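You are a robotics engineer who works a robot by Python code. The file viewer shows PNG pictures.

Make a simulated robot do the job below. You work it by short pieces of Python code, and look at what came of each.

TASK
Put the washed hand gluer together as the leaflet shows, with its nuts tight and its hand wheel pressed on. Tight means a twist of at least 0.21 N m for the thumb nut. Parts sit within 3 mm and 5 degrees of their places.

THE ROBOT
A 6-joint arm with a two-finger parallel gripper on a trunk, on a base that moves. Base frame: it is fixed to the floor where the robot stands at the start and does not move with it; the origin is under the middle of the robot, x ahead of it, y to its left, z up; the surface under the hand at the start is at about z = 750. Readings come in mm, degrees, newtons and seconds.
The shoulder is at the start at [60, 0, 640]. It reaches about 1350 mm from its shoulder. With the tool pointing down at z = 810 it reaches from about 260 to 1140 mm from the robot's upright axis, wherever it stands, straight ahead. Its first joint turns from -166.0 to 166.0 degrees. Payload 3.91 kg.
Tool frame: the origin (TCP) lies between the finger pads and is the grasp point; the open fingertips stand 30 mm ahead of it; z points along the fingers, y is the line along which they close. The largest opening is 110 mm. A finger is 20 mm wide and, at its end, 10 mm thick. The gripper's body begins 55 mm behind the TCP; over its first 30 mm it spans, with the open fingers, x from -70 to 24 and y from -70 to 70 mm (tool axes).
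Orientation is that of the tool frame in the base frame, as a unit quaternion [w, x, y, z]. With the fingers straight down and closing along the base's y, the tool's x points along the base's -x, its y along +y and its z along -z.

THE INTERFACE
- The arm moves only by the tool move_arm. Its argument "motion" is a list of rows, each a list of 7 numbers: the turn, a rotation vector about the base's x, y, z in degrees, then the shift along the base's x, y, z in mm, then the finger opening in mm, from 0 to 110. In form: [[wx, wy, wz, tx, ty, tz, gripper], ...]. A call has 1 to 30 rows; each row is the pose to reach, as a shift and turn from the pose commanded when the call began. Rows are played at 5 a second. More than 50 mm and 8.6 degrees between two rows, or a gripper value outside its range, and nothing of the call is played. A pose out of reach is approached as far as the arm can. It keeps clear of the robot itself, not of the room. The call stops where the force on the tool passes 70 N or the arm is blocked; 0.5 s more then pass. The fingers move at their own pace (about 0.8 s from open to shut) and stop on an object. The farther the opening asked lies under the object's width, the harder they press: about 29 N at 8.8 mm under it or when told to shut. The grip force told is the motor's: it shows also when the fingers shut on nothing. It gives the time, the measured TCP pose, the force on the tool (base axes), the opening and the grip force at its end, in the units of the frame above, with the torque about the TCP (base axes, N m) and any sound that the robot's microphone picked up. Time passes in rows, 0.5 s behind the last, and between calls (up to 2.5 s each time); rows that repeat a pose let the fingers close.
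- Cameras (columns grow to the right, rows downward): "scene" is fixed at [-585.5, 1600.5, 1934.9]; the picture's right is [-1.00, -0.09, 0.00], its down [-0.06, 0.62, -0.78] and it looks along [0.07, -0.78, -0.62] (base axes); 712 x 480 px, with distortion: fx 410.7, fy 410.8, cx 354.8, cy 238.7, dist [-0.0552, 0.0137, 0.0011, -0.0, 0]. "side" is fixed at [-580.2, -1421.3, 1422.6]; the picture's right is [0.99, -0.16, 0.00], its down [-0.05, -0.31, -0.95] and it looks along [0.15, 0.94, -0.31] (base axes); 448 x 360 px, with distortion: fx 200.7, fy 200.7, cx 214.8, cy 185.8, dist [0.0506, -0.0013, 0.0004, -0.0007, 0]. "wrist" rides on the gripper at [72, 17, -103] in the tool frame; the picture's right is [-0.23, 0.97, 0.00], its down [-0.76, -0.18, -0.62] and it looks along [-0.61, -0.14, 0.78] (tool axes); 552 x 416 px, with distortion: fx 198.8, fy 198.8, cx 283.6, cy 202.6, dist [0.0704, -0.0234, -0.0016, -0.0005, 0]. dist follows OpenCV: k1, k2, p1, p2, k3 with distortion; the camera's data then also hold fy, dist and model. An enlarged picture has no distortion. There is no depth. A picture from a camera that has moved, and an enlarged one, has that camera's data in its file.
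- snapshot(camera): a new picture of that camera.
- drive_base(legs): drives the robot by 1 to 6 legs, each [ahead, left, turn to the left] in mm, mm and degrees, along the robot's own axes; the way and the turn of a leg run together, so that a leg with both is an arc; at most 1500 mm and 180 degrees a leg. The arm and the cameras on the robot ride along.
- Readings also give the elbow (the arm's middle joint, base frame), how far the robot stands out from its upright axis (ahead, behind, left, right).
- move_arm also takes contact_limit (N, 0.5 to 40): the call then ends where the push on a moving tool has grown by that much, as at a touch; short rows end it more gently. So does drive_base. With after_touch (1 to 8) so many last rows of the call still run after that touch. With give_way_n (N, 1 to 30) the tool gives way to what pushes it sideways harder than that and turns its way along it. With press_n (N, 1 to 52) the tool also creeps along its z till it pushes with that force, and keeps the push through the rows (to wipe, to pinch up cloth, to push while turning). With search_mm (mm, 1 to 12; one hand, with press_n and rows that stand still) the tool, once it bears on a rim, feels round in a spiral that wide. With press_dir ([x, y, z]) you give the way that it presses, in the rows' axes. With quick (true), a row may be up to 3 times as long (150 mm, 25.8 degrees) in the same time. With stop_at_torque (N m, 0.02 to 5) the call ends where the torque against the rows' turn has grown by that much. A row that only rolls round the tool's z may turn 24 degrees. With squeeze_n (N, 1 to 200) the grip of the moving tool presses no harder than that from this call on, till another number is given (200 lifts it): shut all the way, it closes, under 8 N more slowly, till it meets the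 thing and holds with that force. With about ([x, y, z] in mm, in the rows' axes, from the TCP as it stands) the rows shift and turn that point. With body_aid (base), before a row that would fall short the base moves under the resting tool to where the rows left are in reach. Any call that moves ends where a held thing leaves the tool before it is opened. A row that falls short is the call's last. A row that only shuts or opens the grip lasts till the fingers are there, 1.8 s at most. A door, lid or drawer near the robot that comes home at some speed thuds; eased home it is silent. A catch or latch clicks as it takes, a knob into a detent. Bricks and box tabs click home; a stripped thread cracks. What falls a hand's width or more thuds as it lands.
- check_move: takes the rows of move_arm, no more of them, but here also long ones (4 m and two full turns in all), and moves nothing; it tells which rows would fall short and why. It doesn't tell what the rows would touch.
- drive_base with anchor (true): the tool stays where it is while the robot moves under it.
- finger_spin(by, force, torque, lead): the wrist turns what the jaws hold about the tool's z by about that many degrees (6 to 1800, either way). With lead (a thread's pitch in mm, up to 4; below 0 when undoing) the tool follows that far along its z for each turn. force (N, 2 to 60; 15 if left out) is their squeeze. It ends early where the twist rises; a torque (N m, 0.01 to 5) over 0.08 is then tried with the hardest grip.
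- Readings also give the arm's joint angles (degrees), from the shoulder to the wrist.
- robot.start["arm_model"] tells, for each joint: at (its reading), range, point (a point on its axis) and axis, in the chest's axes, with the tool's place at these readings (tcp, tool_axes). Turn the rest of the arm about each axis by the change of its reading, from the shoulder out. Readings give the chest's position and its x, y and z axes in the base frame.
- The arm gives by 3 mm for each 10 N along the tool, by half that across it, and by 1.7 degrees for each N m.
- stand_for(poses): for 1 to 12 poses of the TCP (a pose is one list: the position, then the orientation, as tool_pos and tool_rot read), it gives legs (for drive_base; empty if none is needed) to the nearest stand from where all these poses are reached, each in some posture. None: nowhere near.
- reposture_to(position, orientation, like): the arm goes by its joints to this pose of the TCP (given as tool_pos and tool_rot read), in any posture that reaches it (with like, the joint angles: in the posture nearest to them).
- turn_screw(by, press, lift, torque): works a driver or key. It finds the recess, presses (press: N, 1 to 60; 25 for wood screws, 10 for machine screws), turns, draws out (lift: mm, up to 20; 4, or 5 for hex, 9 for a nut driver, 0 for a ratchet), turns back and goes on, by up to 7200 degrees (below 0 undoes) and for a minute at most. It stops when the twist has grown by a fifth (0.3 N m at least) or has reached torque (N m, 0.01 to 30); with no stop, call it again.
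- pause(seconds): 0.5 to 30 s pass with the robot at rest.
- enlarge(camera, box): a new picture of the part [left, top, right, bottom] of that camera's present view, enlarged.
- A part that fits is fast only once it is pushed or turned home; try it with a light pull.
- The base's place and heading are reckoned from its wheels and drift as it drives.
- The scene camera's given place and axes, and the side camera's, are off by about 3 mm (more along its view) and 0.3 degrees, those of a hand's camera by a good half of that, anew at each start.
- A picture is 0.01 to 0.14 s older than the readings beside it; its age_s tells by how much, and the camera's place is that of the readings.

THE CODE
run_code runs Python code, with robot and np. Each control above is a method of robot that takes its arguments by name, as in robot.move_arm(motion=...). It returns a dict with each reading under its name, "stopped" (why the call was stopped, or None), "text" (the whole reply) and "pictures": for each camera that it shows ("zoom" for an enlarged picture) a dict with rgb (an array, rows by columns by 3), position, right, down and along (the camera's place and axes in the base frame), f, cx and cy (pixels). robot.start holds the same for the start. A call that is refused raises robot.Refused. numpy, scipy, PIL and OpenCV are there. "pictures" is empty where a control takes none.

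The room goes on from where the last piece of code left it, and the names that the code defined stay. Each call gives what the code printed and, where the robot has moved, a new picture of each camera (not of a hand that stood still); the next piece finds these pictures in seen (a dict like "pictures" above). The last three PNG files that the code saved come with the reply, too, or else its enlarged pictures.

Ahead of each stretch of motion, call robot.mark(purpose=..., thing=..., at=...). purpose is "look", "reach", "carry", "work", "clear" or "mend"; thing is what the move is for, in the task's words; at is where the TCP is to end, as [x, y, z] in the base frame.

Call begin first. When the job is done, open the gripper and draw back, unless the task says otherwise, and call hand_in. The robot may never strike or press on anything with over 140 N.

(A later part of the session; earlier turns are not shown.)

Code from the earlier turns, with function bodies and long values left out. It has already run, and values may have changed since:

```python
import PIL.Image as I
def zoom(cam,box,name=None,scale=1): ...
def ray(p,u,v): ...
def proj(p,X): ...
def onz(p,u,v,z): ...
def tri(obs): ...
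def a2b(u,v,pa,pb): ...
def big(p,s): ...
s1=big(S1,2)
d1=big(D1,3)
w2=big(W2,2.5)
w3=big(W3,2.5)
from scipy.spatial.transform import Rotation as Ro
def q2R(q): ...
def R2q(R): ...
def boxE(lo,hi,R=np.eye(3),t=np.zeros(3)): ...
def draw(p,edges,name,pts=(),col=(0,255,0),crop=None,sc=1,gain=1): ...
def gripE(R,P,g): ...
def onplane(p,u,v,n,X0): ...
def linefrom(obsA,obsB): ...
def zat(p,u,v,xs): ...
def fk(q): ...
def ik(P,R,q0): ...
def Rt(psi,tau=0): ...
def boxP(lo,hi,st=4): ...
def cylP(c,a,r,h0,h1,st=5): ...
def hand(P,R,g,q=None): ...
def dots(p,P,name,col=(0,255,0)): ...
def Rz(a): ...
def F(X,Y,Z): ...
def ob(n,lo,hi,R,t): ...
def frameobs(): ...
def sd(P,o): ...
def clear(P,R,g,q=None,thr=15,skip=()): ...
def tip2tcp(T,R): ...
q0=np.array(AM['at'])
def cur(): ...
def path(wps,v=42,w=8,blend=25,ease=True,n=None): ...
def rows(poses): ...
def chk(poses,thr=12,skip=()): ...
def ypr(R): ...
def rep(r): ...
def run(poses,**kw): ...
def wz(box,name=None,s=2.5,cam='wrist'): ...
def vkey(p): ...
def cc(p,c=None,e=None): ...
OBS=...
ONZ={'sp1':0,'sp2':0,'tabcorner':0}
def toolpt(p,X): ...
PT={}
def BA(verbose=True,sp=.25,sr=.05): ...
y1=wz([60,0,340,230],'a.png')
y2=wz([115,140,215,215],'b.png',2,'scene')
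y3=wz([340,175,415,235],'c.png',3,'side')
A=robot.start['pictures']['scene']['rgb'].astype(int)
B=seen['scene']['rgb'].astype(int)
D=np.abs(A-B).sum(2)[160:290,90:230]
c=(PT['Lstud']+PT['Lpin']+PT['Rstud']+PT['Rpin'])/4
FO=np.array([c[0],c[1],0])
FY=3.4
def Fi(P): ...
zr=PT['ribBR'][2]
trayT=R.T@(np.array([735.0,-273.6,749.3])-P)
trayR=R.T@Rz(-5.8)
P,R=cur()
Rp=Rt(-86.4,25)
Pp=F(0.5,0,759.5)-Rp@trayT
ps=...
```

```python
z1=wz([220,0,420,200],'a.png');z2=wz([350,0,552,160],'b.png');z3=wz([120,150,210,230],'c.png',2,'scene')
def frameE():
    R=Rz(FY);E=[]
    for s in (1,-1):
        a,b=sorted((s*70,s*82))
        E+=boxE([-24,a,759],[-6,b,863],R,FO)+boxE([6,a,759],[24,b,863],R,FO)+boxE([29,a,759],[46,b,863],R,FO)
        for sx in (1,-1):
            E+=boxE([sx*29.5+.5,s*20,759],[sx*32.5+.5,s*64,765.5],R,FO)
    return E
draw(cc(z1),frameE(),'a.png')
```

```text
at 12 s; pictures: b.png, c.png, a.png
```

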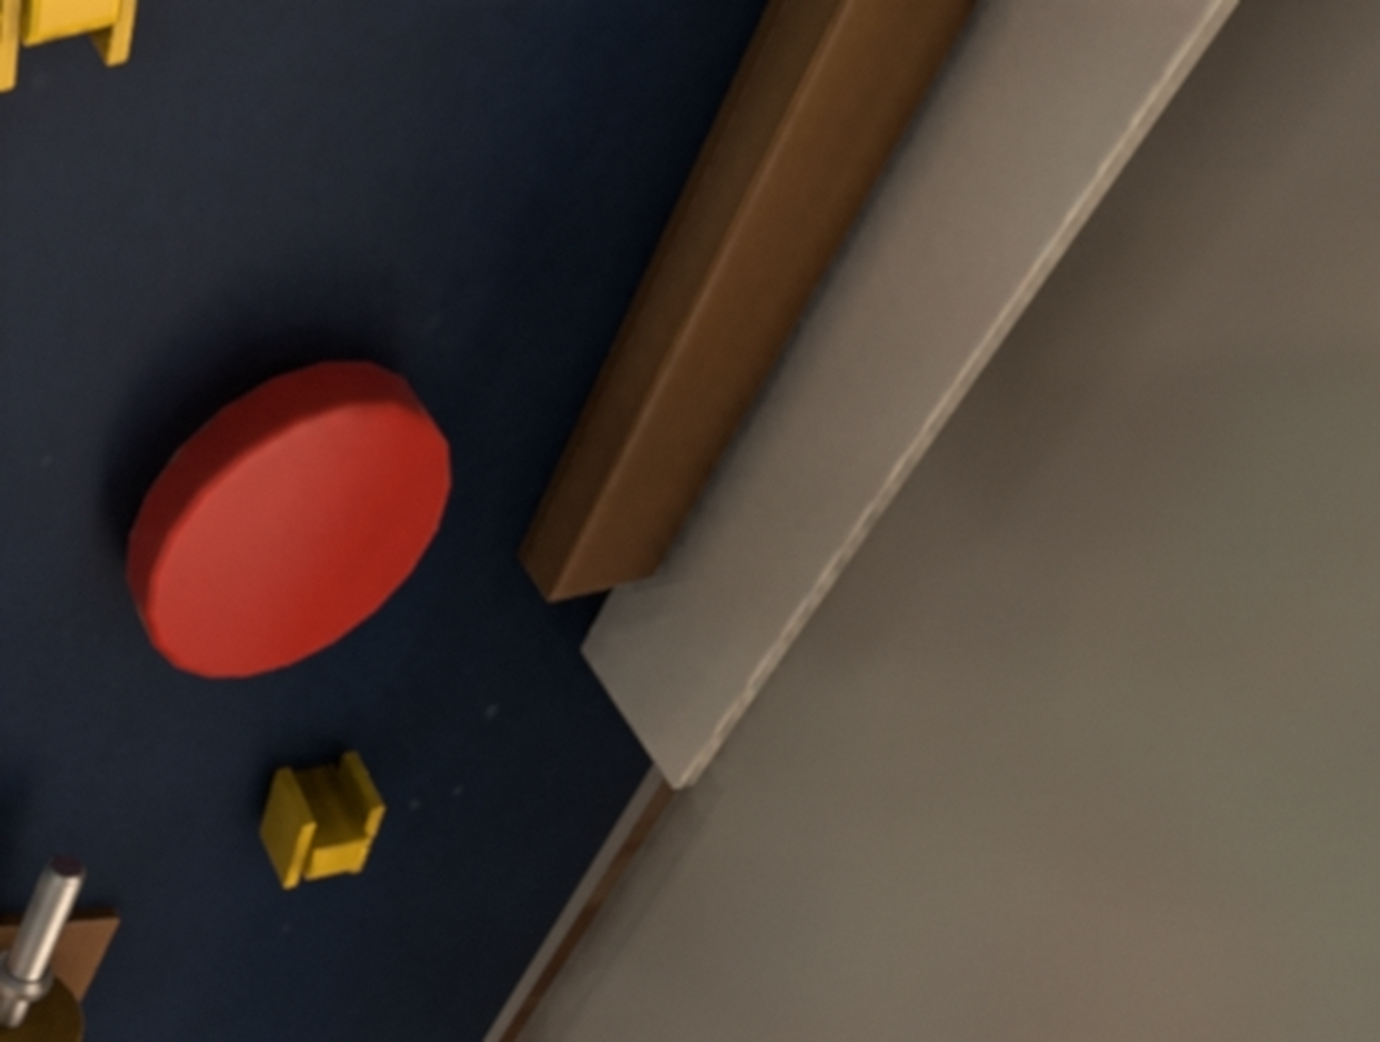

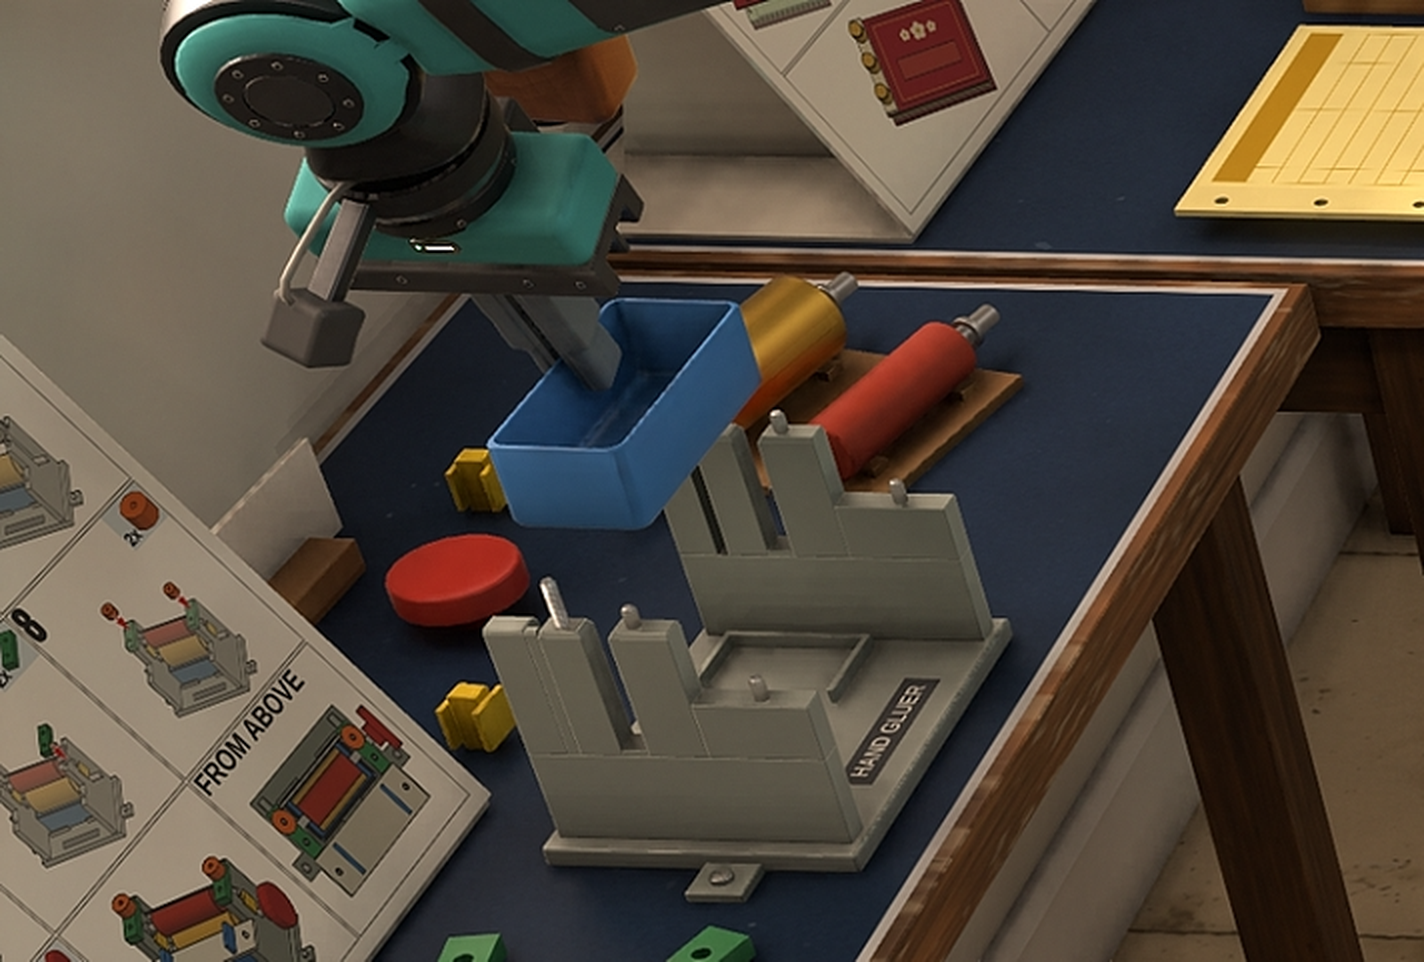

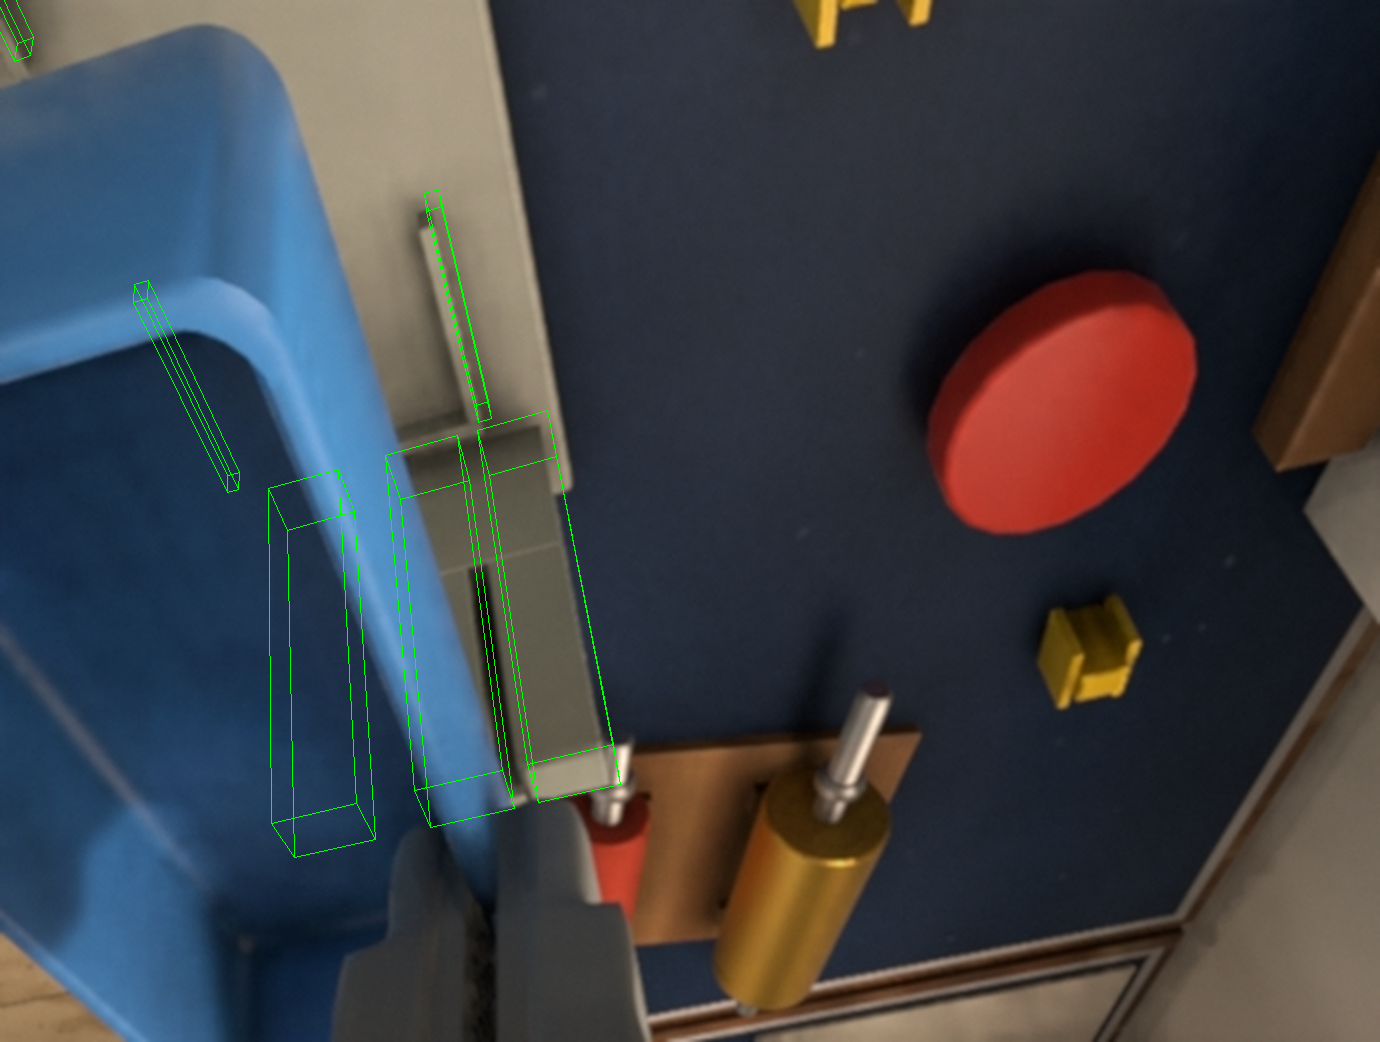

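```python
def sp(n,obs): OBS[n]=obs;ONZ[n]=0
sp('sp4',[(w3,414,711),(z1,1229,561),(z2,492,711),(y1,0,0,1e4)][:3])
sp('sp5',[(w3,299,707),(z1,1166,639),(z2,415,804)])
sp('sp6',[(w3,321,741),(z1,1201,627),(z2,458,791)])
sp('sp7',[(w3,406,124),(w2,282,693),(z1,802,533)])
sp('sp8',[(w3,638,115),(w2,450,688),(z1,860,353),(z2,46,461)])
sp('sp9',[(w2,633,328,3),(z1,538,92,3)])
OBS['sp1'].append((z1,950,939,3));OBS['sp1'].append((y1,1175,732,3));OBS['sp3'].append((z2,286,928,3))
OBS['ribBR'].append((z1,474,423,3));OBS['ribBRend']=[(w2,580,210,3),(z1,426,231)]
OBS['cheekBRtopout'].append((z1,615,783,3))
OBS['B2']+=[(z1,919,733,3),(z2,120,918,3)];OBS['yel long end']+=[(z1,877,690),(z2,68,864)]
OBS['blade top -y'].append((z2,681,785,3))
for k in ['trayNm','trayNp','trayFm','trayFp']: OBS.pop(k)
BA()
for k in ['Lstud','Lpin','Lfeed','Rstud','Rpin','Rfeed','ribBR','ribBRend','baseBR','cheekBRtopout','cheekBLtopout']: print(k,Fi(PT[k]))
```

```text
cost 195.3 table 749.48 {'wrist': [-1.12, 1.09, 1.13, 0.3, 0.04, -0.13], 'scene': [1.63, 2.05, -2.96, 0.13, 0.01, -0.34], 'side': [1.25, -1.03, -4.95, 0.07, -0.11, 0.09]} sig wrist [0.2, 0.97, 0.83, 0.12, 0.08, 0.06]
Lstud [533.8  69.7 882.8] [0.9 1.1 1.1] [[0.2, 0.3], [0.3, -0.4]]
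Lpin [503.8  69.6 870.5] [0.9 1.2 1.2] [[1.5, 2.0], [2.1, -2.8]]
Lfeed [462.7  65.2 837.5] [0.9 1.1 1.1] [[-0.2, -0.2], [-0.3, 0.3]]
Rstud [543.7 -82.6 882.5] [0.4 0.5 1. ] [[-0.1, -0.5], [-0.9, 0.4], [-0.0, 0.2]]
Rpin [515.  -84.2 869.8] [0.8 1.  1. ] [[0.5, 0.6], [0.5, -0.7]]
Rfeed [471.5 -87.  836.9] [0.8 1.  1. ] [[0.3, 0.4], [0.4, -0.4]]
tabcorner [ 443.6 -415.8  749.5] [0.9 1.2 1. ] [[-0.2, -0.5], [-0.2, -0.0]]
blade top -y [ 786.6 -150.   801.4] [0.7 0.7 1.1] [[-1.6, -1.4], [-0.4, 1.4], [-0.5, -1.6], [1.7, 0.5]]
blade top +y [783.5   2.7 798.8] [1.1 0.8 1.5] [[-3.0, 0.6], [-0.5, 1.3]]
wheel top [693.9 -92.6 775.5] [0.6 0.6 1.2] [[-1.0, 0.4], [-1.1, -0.1], [-0.8, 0.1]]
yel long end [ 661.7 -165.5  777.7] [0.5 0.7 1. ] [[-0.5, 2.8], [1.0, -0.4], [1.0, 0.2], [0.4, -0.4], [-1.3, 1.9]]
yel short end [ 631.6 -354.7  778.1] [0.6 0.9 1.1] [[-0.2, -1.5], [0.4, 0.4], [0.7, -1.0]]
red -y end [ 557.6 -343.   771.3] [0.6 0.9 1.1] [[1.7, -3.2], [0.7, 0.2], [1.9, -0.7]]
B1 [ 533.9 -312.2  755. ] [0.6 0.9 1.1] [[-1.0, 1.4], [-0.9, 0.0], [-1.2, 0.6]]
B2 [ 689.9 -215.5  754.8] [0.5 0.6 1.2] [[1.3, -0.1], [0.0, 0.4], [1.6, -0.2], [-1.2, -0.2]]
B3 [ 671.4 -334.3  754.1] [0.6 0.8 1.1] [[0.5, -1.7], [0.8, -0.2], [-0.9, 0.1], [2.0, -0.7]]
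B4 [ 553.  -194.2  754. ] [0.6 0.8 1.2] [[-0.3, 0.5], [-0.8, 0.0]]
sp1 [ 735.  -371.2  749.4] [0.6 1.  1. ] [[-0.3, 3.2], [1.0, -1.5], [2.0, 0.1], [-128.7, 127.2]]
sp2 [ 701.4 -294.8  749.5] [0.5 0.7 1. ] [[0.5, 0.7], [-0.0, -0.1], [-0.4, 0.6]]
leafTR [ 763.6   54.1 1014.7] [1.  1.2 1.1] [[-0.3, -0.6], [-0.3, 0.5]]
guestTL [ 796.5 -431.4 1014.9] [1.1 1.3 1.1] [[0.4, 0.9], [0.3, -0.6]]
sp3 [ 745.5 -240.2  749.5] [0.5 0.6 1. ] [[1.2, 0.4], [-0.4, 0.7], [0.3, -0.1]]
ribBR [558.5 -67.2 766. ] [0.6 0.8 1.4] [[0.1, -1.9], [1.5, -0.4], [3.2, -0.4]]
baseBR [579.4 -91.8 758.1] [0.9 1.1 1.7] [[3.5, 1.1], [-0.3, 1.6], [9.9, -16.7]]
cheekBRtopout [574.6 -85.8 862.1] [0.5 0.7 1.1] [[0.7, 1.4], [0.2, 0.3], [-2.0, 0.5]]
cheekBLtopout [563.8  75.7 864.2] [0.5 0.8 1.4] [[-0.1, -0.1], [-0.2, 0.0]]
sp4 [ 774.6 -169.2  749.5] [0.6 0.7 1. ] [[-0.2, 1.1], [0.3, -0.4], [-1.4, -0.6]]
sp5 [ 766.7 -197.4  749.5] [0.6 0.7 1. ] [[-0.4, 0.4], [0.1, -0.9], [-0.5, -0.2]]
sp6 [ 777.  -195.3  749.5] [0.6 0.7 1. ] [[-0.8, -0.1], [0.8, -0.2], [-0.5, -0.8]]
sp7 [ 642.4 -128.5  749.5] [0.5 0.6 1. ] [[-0.2, -1.1], [-0.7, 1.5], [0.1, -1.0]]
sp8 [651.8 -80.7 749.5] [0.4 0.6 1. ] [[-1.3, -0.3], [-0.6, 0.6], [0.1, -0.5], [-0.1, -1.2]]
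sp9 [581.1 -15.7 749.5] [0.6 0.6 1. ] [[0.3, -0.9], [0.9, 0.3]]
ribBRend [555.5 -25.8 767.8] [0.5 0.8 1.7] [[-0.7, -3.1], [1.5, -0.2]]
tool None None [[-5.4, 0.2], [2.2, 0.6], [-4.8, 1.6], [3.2, 2.6]]
sym None None [[-47.0, -63.4, 46.9, -63.3], [-25.9, -63.3, 25.5, -63.3], [-55.4, -55.6, 55.7, -55.2]]
Lstud [ 13.4  75.7 882.8]
Lpin [-16.6  77.4 870.5]
Lfeed [-57.9  75.4 837.5]
Rstud [ 14.3 -77.  882.5]
Rpin [-14.5 -76.9 869.8]
Rfeed [-58.1 -77.  836.9]
ribBR [ 29.9 -62.5 766. ]
ribBRend [ 29.4 -21.  767.8]
baseBR [ 49.3 -88.3 758.1]
cheekBRtopout [ 44.9 -82.  862.1]
cheekBLtopout [ 43.6  79.9 864.2]
at 12 s; pictures: none, as the robot has not moved
```

```python
OBS['sp1'].pop();OBS['baseBR'].pop()
BA(False)
c=(PT['Lstud']+PT['Lpin']+PT['Rstud']+PT['Rpin'])/4;FO=np.array([c[0],c[1],0]);print(FO)
for k in ['Lstud','Lpin','Lfeed','Rstud','Rpin','Rfeed','ribBR','ribBRend','baseBR','cheekBRtopout','cheekBLtopout']: print(k,Fi(PT[k]))
c=cc(y1)
e1=np.array([onz(c,u,v,786.3) for u,v in [(250,400),(500,325),(790,242)]]);e2=np.array([onz(c,u,v,786.3) for u,v in [(850,976),(890,971)]])
n1=np.array([onz(c,u,v,786.3) for u,v in [(235,460),(520,722),(810,964)]]);n2=np.array([onz(c,u,v,749.4) for u,v in [(885,95),(1070,695)]])
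Pg,Rg=y1['tool'];M=Rz(5.8)
for a in (e1,e2,n1,n2): print((a-Pg)@M.T)
```

```text
cost 25.1 table 749.99 {'wrist': [-1.08, 0.51, 1.47, 0.26, 0.04, -0.11], 'scene': [1.29, 1.92, -2.23, 0.12, 0.0, -0.34], 'side': [1.52, -1.38, -3.41, 0.07, -0.1, 0.1]} sig wrist [0.2, 0.95, 0.83, 0.12, 0.08, 0.06]
[524.1  -6.8   0. ]
Lstud [ 14.3  75.8 882.9]
Lpin [-15.7  77.5 870.7]
Lfeed [-57.   75.6 837.6]
Rstud [ 15.1 -76.8 882.6]
Rpin [-13.7 -76.6 870. ]
Rfeed [-57.2 -76.8 837.1]
ribBR [ 30.8 -62.3 766.1]
ribBRend [ 30.3 -20.9 768. ]
baseBR [ 49.6 -88.7 759.4]
cheekBRtopout [ 45.7 -81.8 862.1]
cheekBLtopout [ 44.5  79.9 864.1]
[[-51.8  71.5 -14. ]
 [-29.   71.6 -14. ]
 [ -5.   71.4 -14. ]]
[[-53.4 -52.7 -14. ]
 [-45.4 -53.6 -14. ]]
[[-57.8  67.5 -14. ]
 [-59.3  31.3 -14. ]
 [-58.  -44.6 -14. ]]
[[ -0.2  64.2 -50.9]
 [ -0.4 -28.1 -50.9]]
at 12 s; pictures: none, as the robot has not moved
```

```python
trayT=Rg.T@(Rz(-5.8)@np.array([-27.2,11.7,750-Pg[2]]));trayR=Rg.T@Rz(-5.8)
frameobs()
Rp=Rt(-86.5,25);Pp=F(0.1,-0.2,760)-Rp@trayT;print(Pp)
ps=path([(Pp+[0,0,115],Rp,0),(Pp+[0,0,14],Rp,0)],v=25,blend=5);chk(ps,12)
r=run(ps)
t1=wz([60,0,340,230],'a.png');t2=wz([120,150,210,230],'b.png',2,'scene');t3=wz([295,170,370,230],'c.png',3,'side')
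```

```text
[551.8 -17.  810.4]
rows 7 q end [ -8.1  -5.3   0.  124.3 -27.5  65.8 107.1] near {}
stop: None | tcp [551.6 -17.5 824. ] tip [552.3 -30.2 796.8] psi,tau,roll [-86.41, 25.15, -0.3] F [-0.6, -0.9, -1.5] T [-0.03, 0.02, 0.03] gap 2.1 gf 28.6
    joints allow a turn about the tool's z of: [60.0, -280.0]
at 13 s; pictures: scene, wrist, side, a.png, b.png, c.png
```

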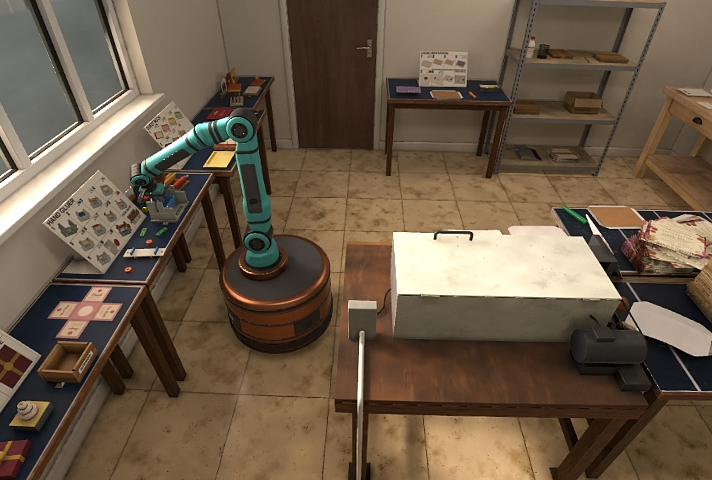

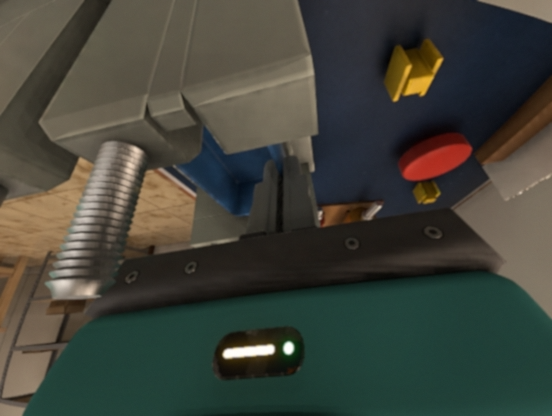

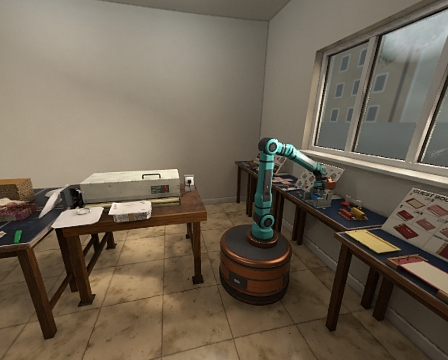

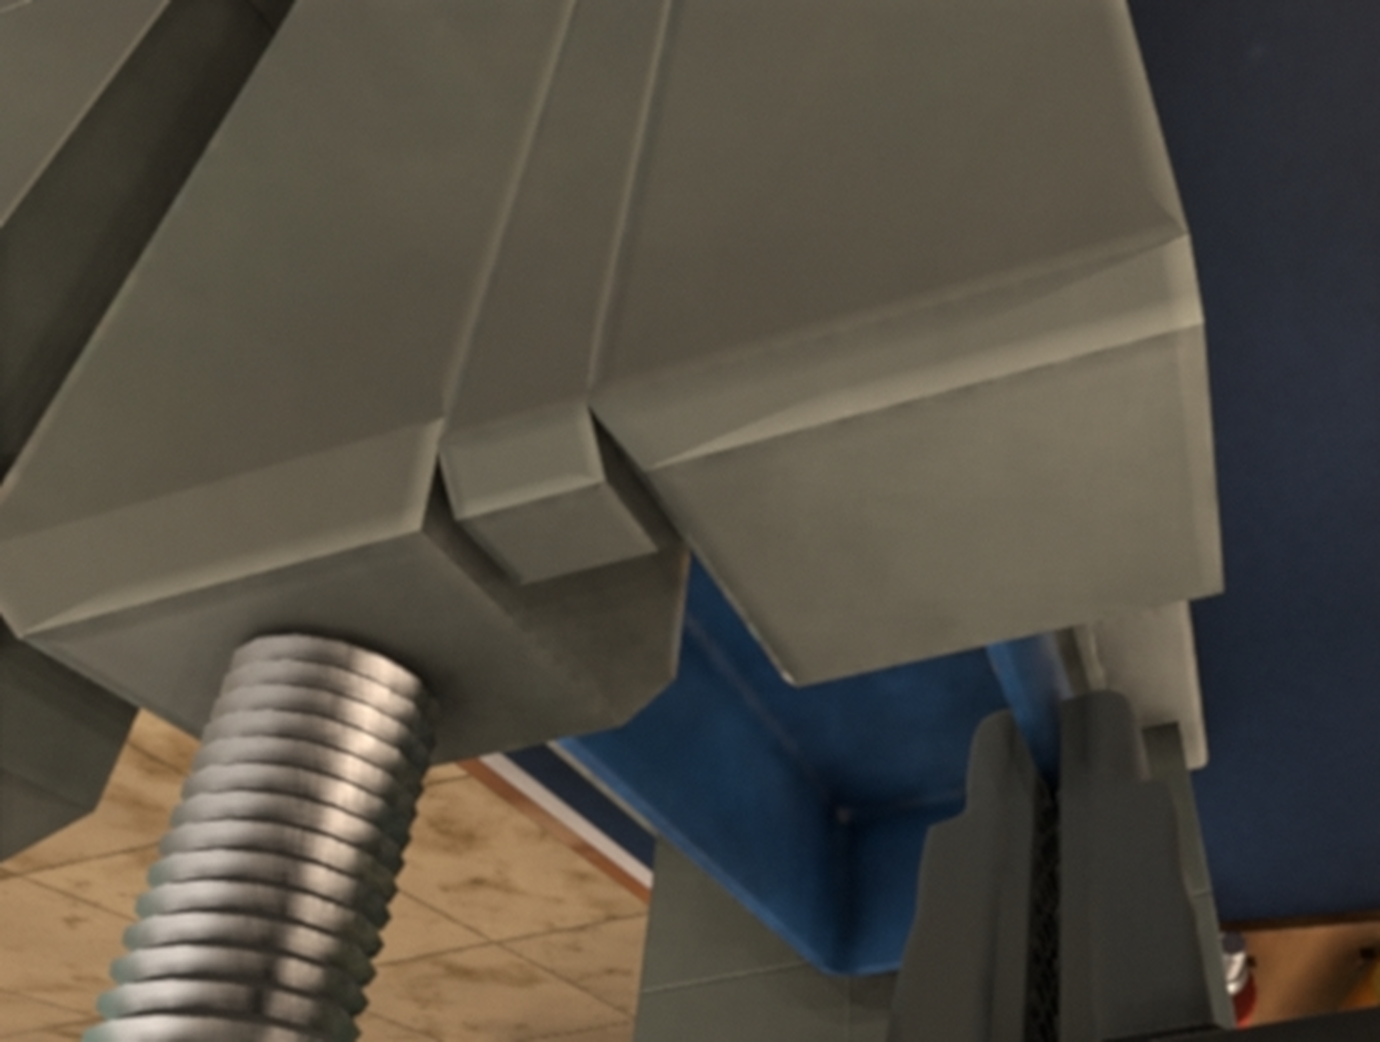

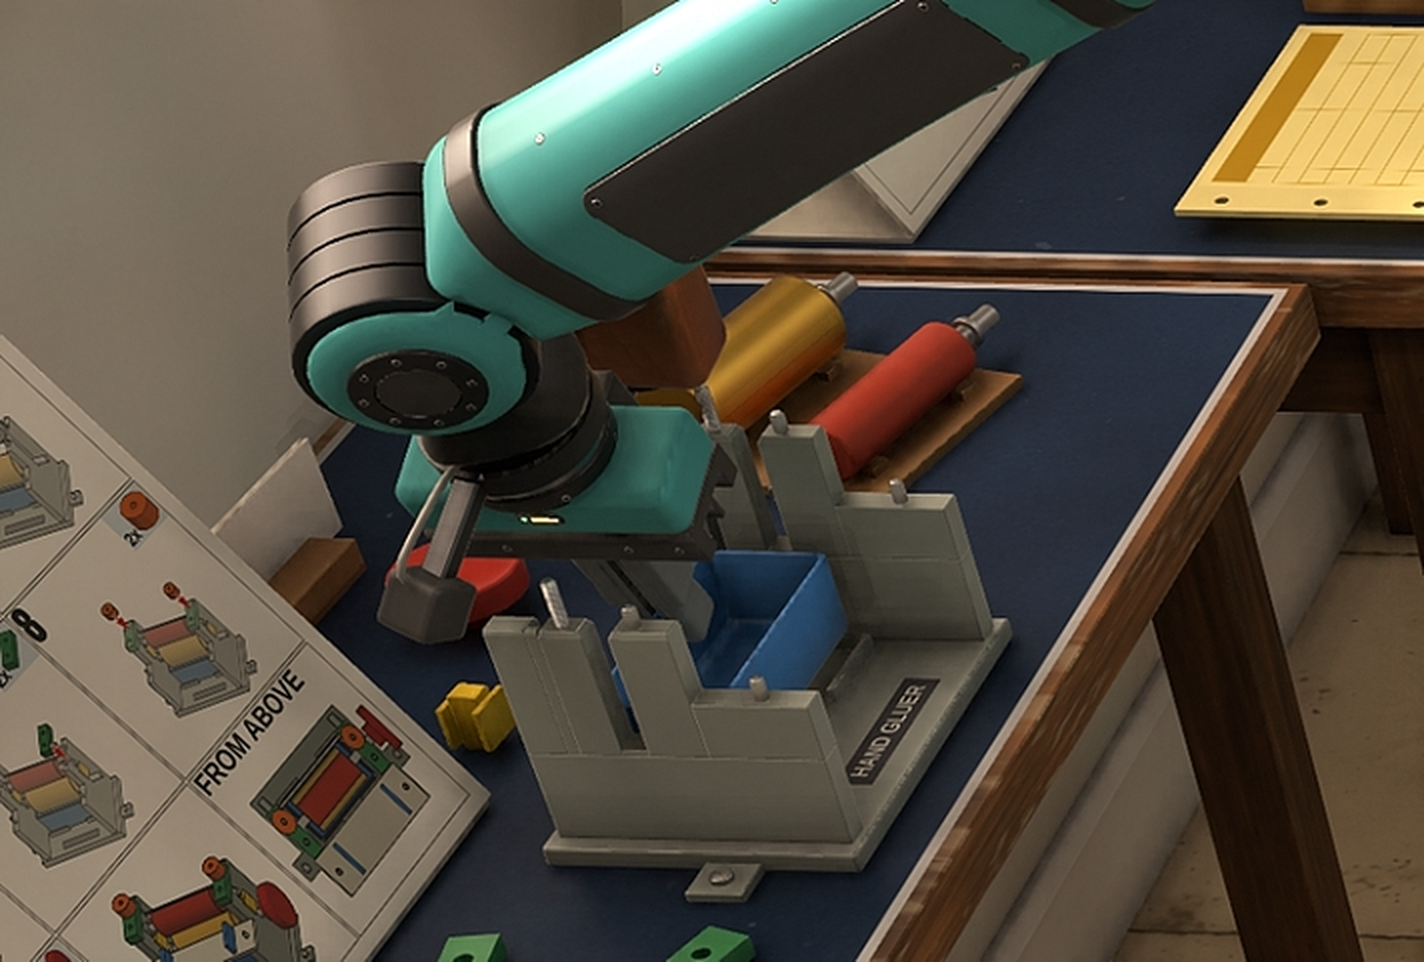

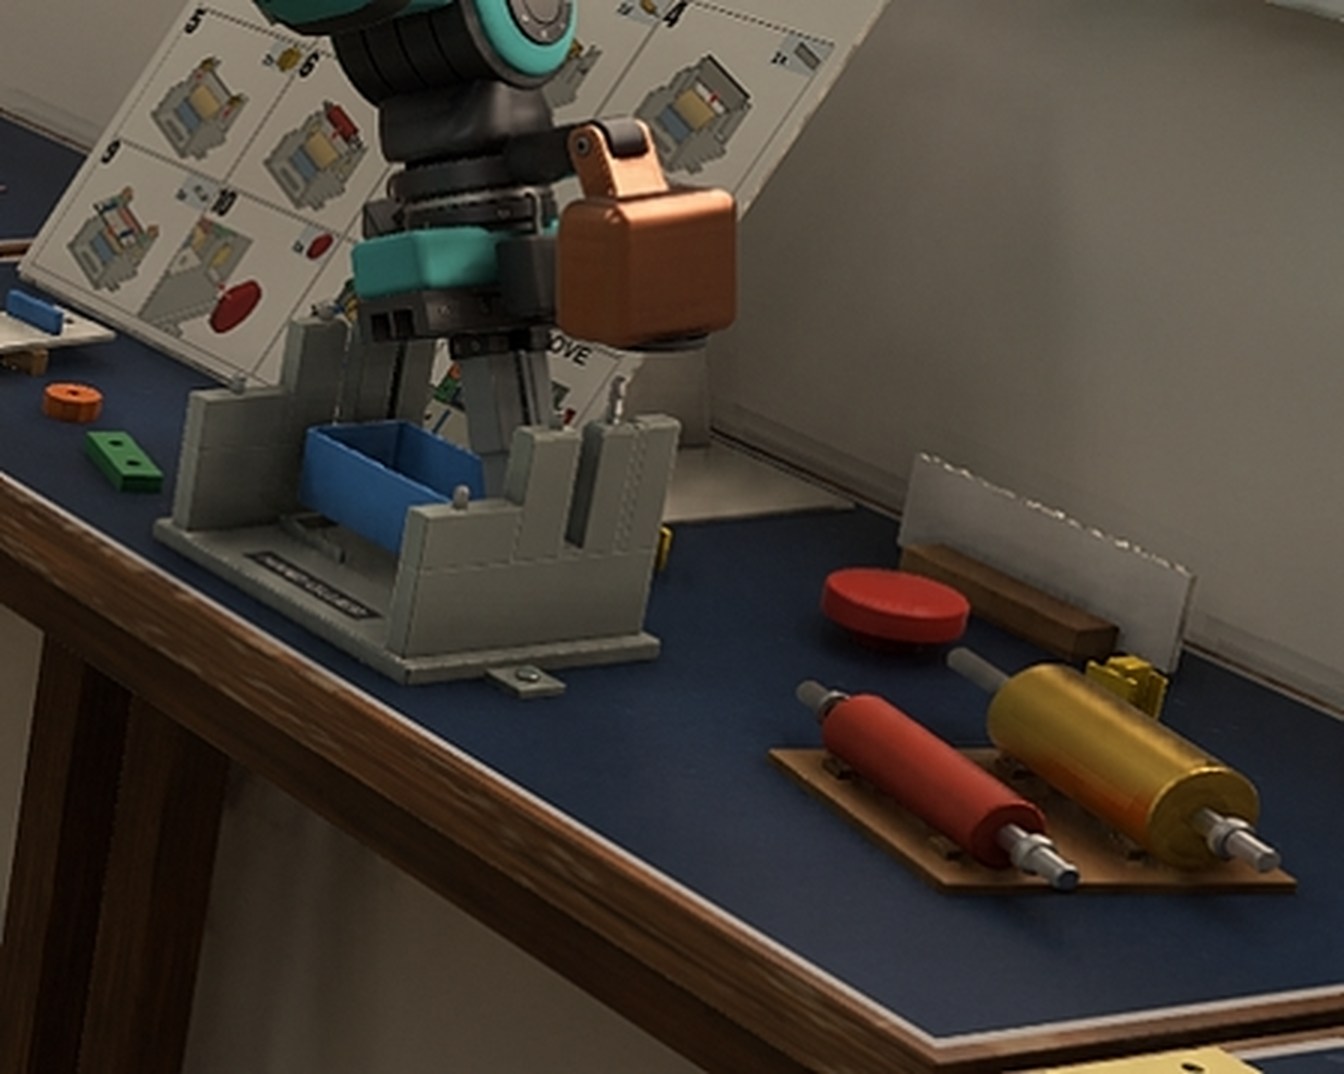

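```python
t4=wz([350,10,552,215],None)
ps=path([(Pp+[0,0,-1.0],Rp,0)],v=2.5,ease=False)
r=run(ps,contact_limit=4)
t5=wz([120,150,210,230],'b.png',2,'scene');t6=wz([295,170,370,230],'c.png',3,'side');t7=wz([180,60,380,240],'a.png')
```

```text
stop: stopped in row 6: the force on the tool changed by as much as was asked; the commanded pose now lies on the row's line, as far along as the tool got | tcp [551.7 -16.7 817.1] tip [552.6 -29.4 789.9] psi,tau,roll [-86.4, 25.11, 0.11] F [-0.9, -0.5, 0.3] T [0.11, 0.02, 0.02] gap 2.1 gf 29.1
    joints allow a turn about the tool's z of: [60.0, -280.0] / stopped in row 6: the force on the tool changed by as much as was asked; the commanded pose now lies on the row's line, as far along as the tool got
at 15 s; pictures: scene, wrist, side, b.png, c.png, a.png
```

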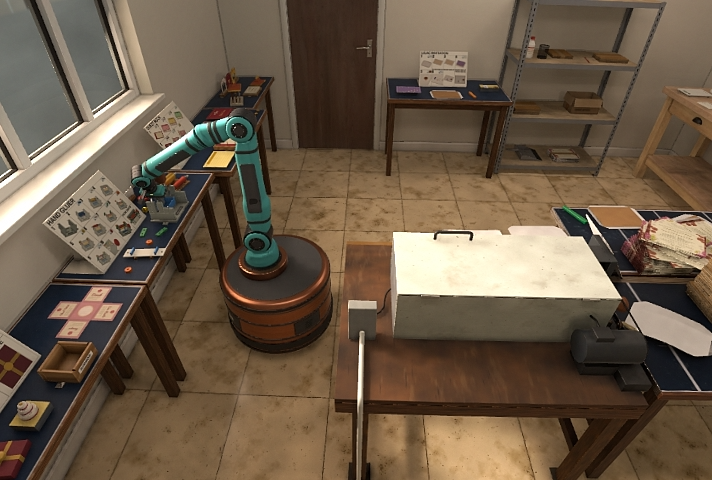

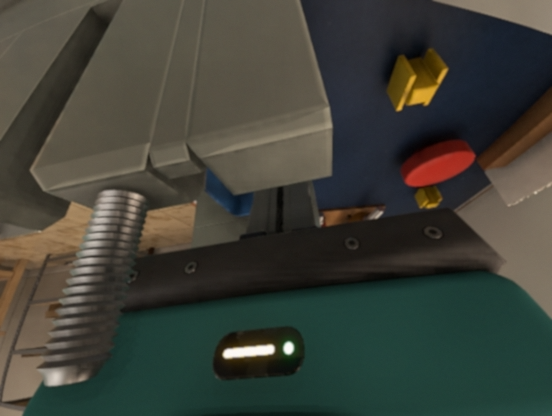

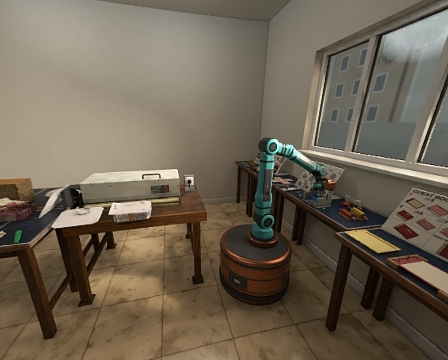

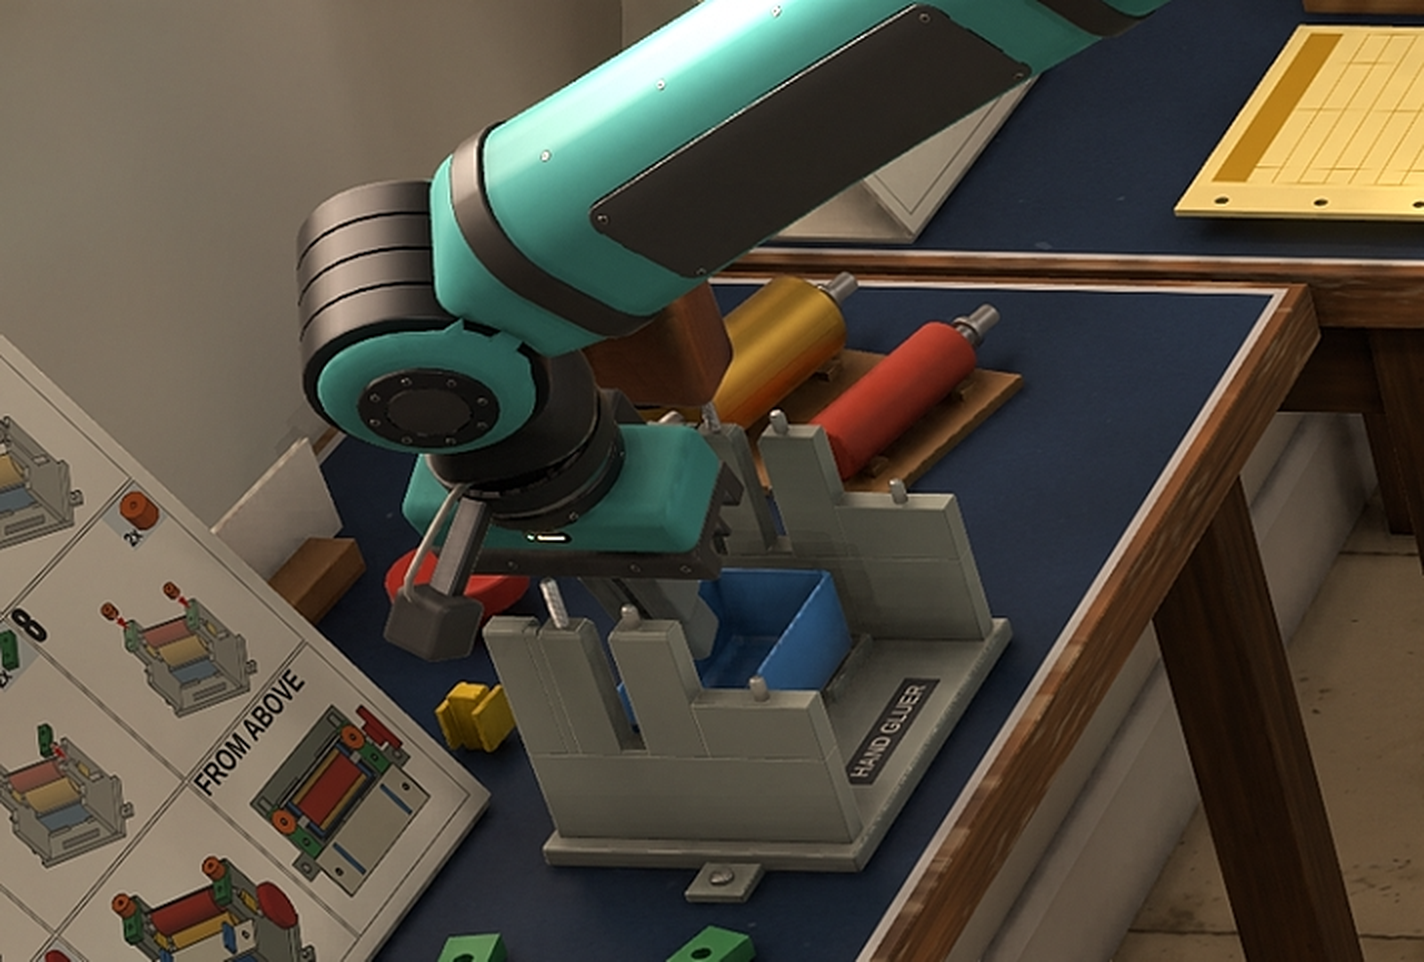

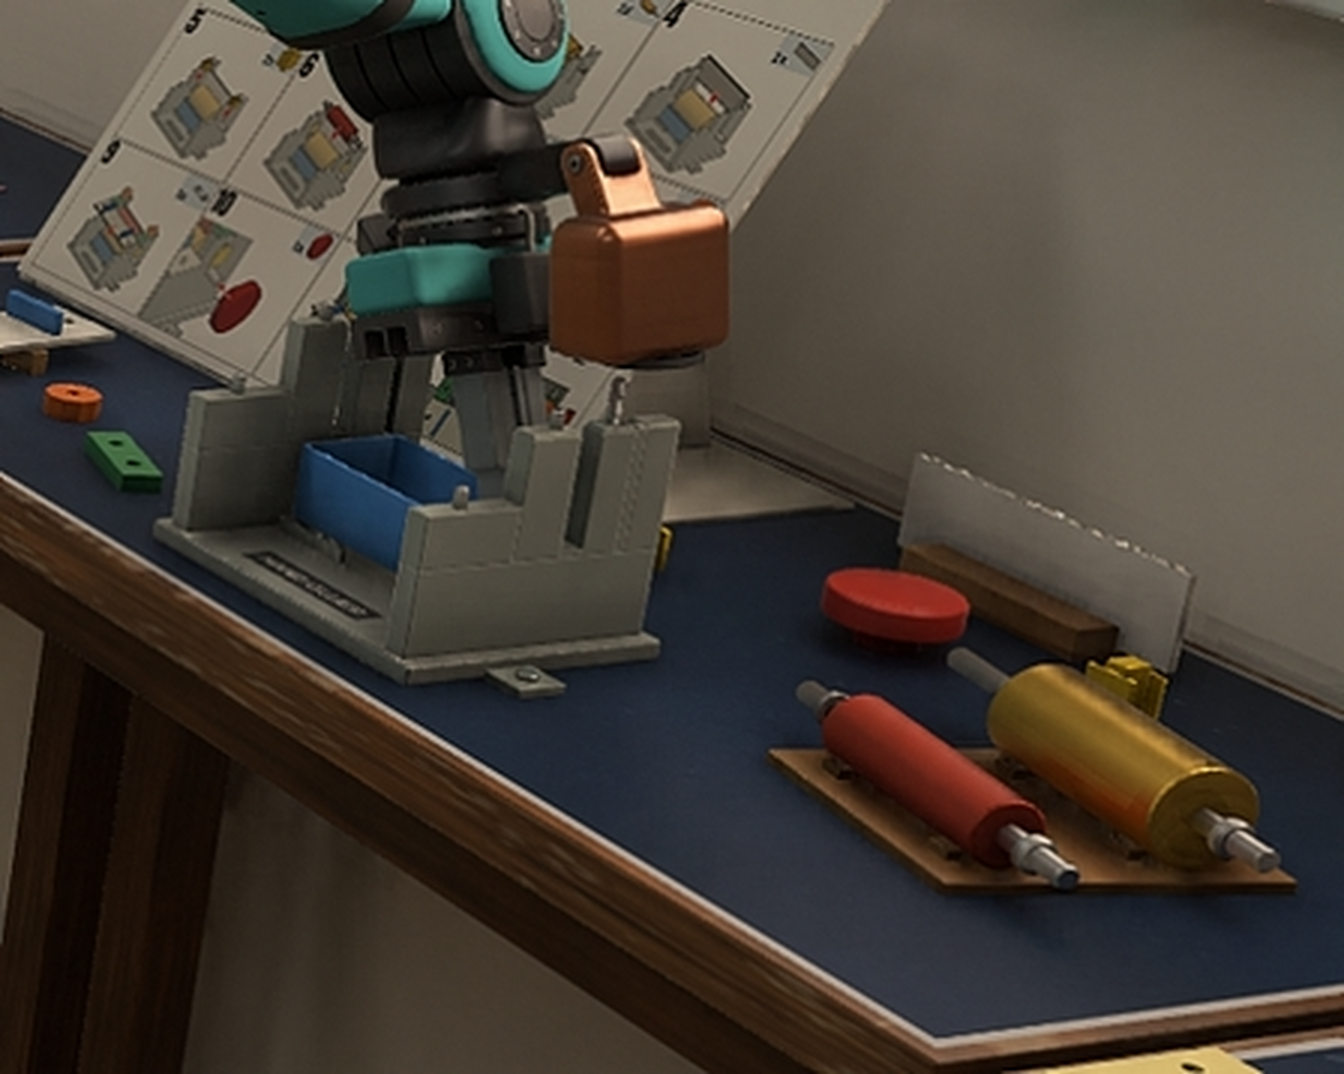

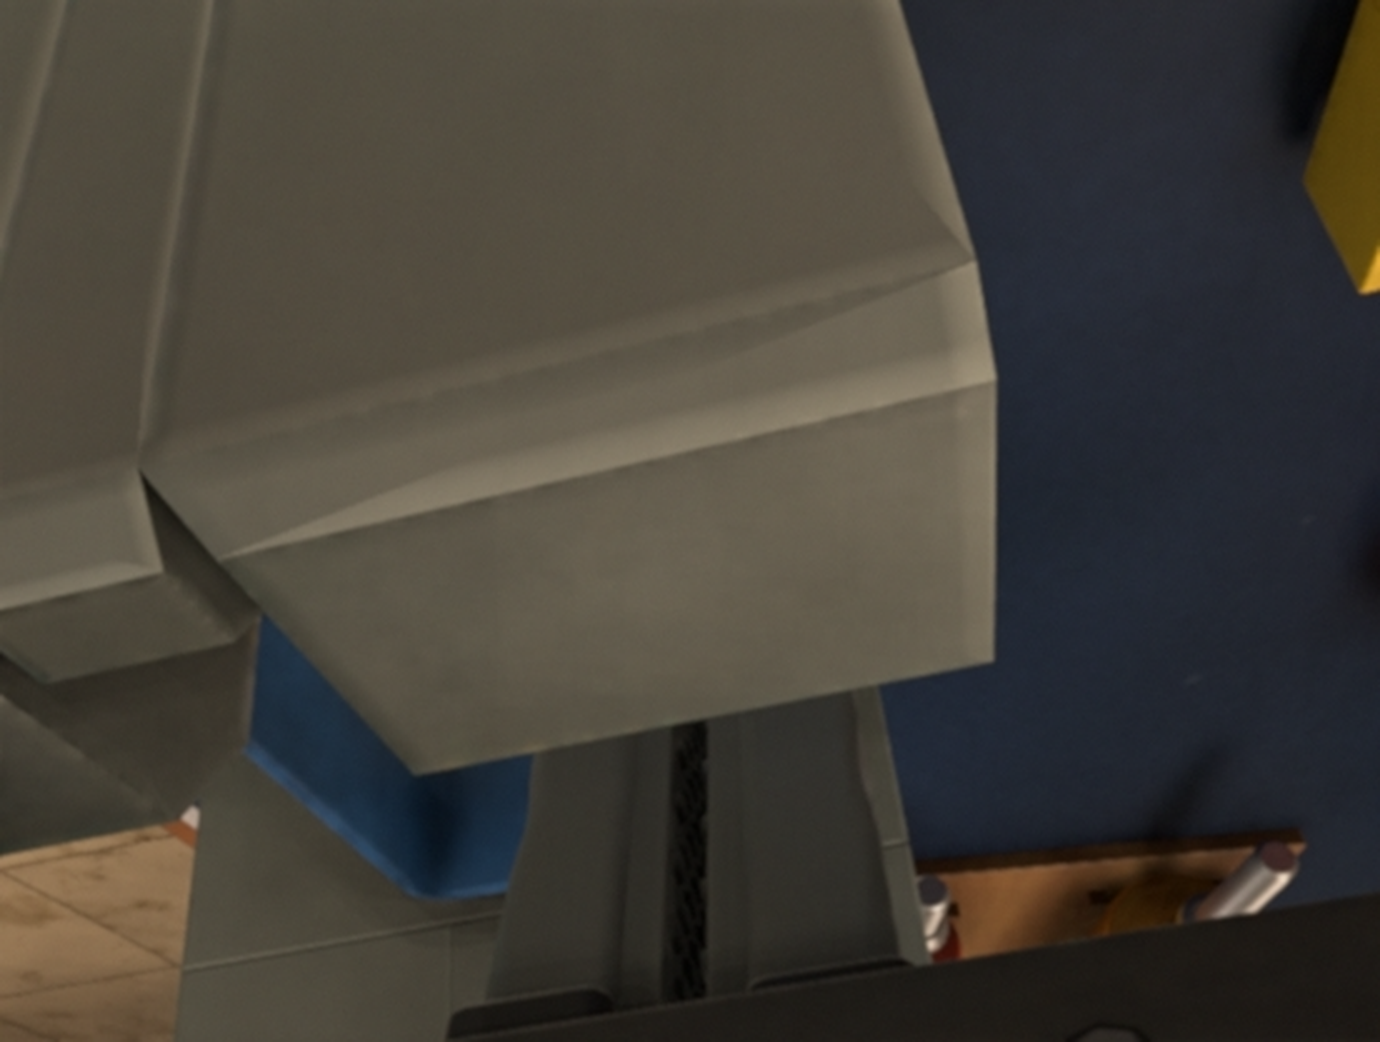

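```python
P,R=cur()
Tw=P+R@trayT;Rw=R@trayR;print('tray at',Fi(Tw),Ro.from_matrix(Rw).as_euler('xyz',degrees=True))
E=boxE([-28,-60,0],[28,60,37],Rw,Tw)
Er=[]
for s in (1,-1):
    Er+=boxE([-32,s*61,760],[32,s*64,767],Rz(FY),FO)
    for sx in (1,-1): Er+=boxE([sx*29,s*20.5,760],[sx*32,s*64,767],Rz(FY),FO)
Er=[(a,b,(255,255,0)) for a,b in Er]
a=draw(cc(t6),E+Er,None,crop=(240,410,520,600),sc=4,gain=1.6);b=draw(cc(t6),[],None,crop=(240,410,520,600),sc=4,gain=1.6)
I.fromarray(np.vstack([a,b])).save('a.png')
a=draw(cc(d1),Er,None,crop=(240,190,520,330),sc=4,gain=1.6);b=draw(cc(s1),Er,None,crop=(600,450,880,600),sc=4,gain=1.3)
I.fromarray(np.vstack([a,b])).save('b.png')
a=draw(cc(t5),E+Er,None,crop=(600,540,900,760),sc=3.7,gain=1.4);b=draw(cc(t7),E,None,crop=(150,600,705,950),sc=2,gain=1.6)
I.fromarray(np.vstack([a,b])).save('c.png')
print(proj(t7,onz(t7,0,0,0))*0, R.T@ray(t7,432,897)[1],Rg.T@ray(y1,845,975)[1])
```

```text
tray at [  0.   -0.1 766.6] [-0.1 -0.4  3.6]
[0. 0.] [-0.6 -0.4  0.7] [-0.6 -0.4  0.7]
at 15 s; pictures: a.png, b.png, c.png
```

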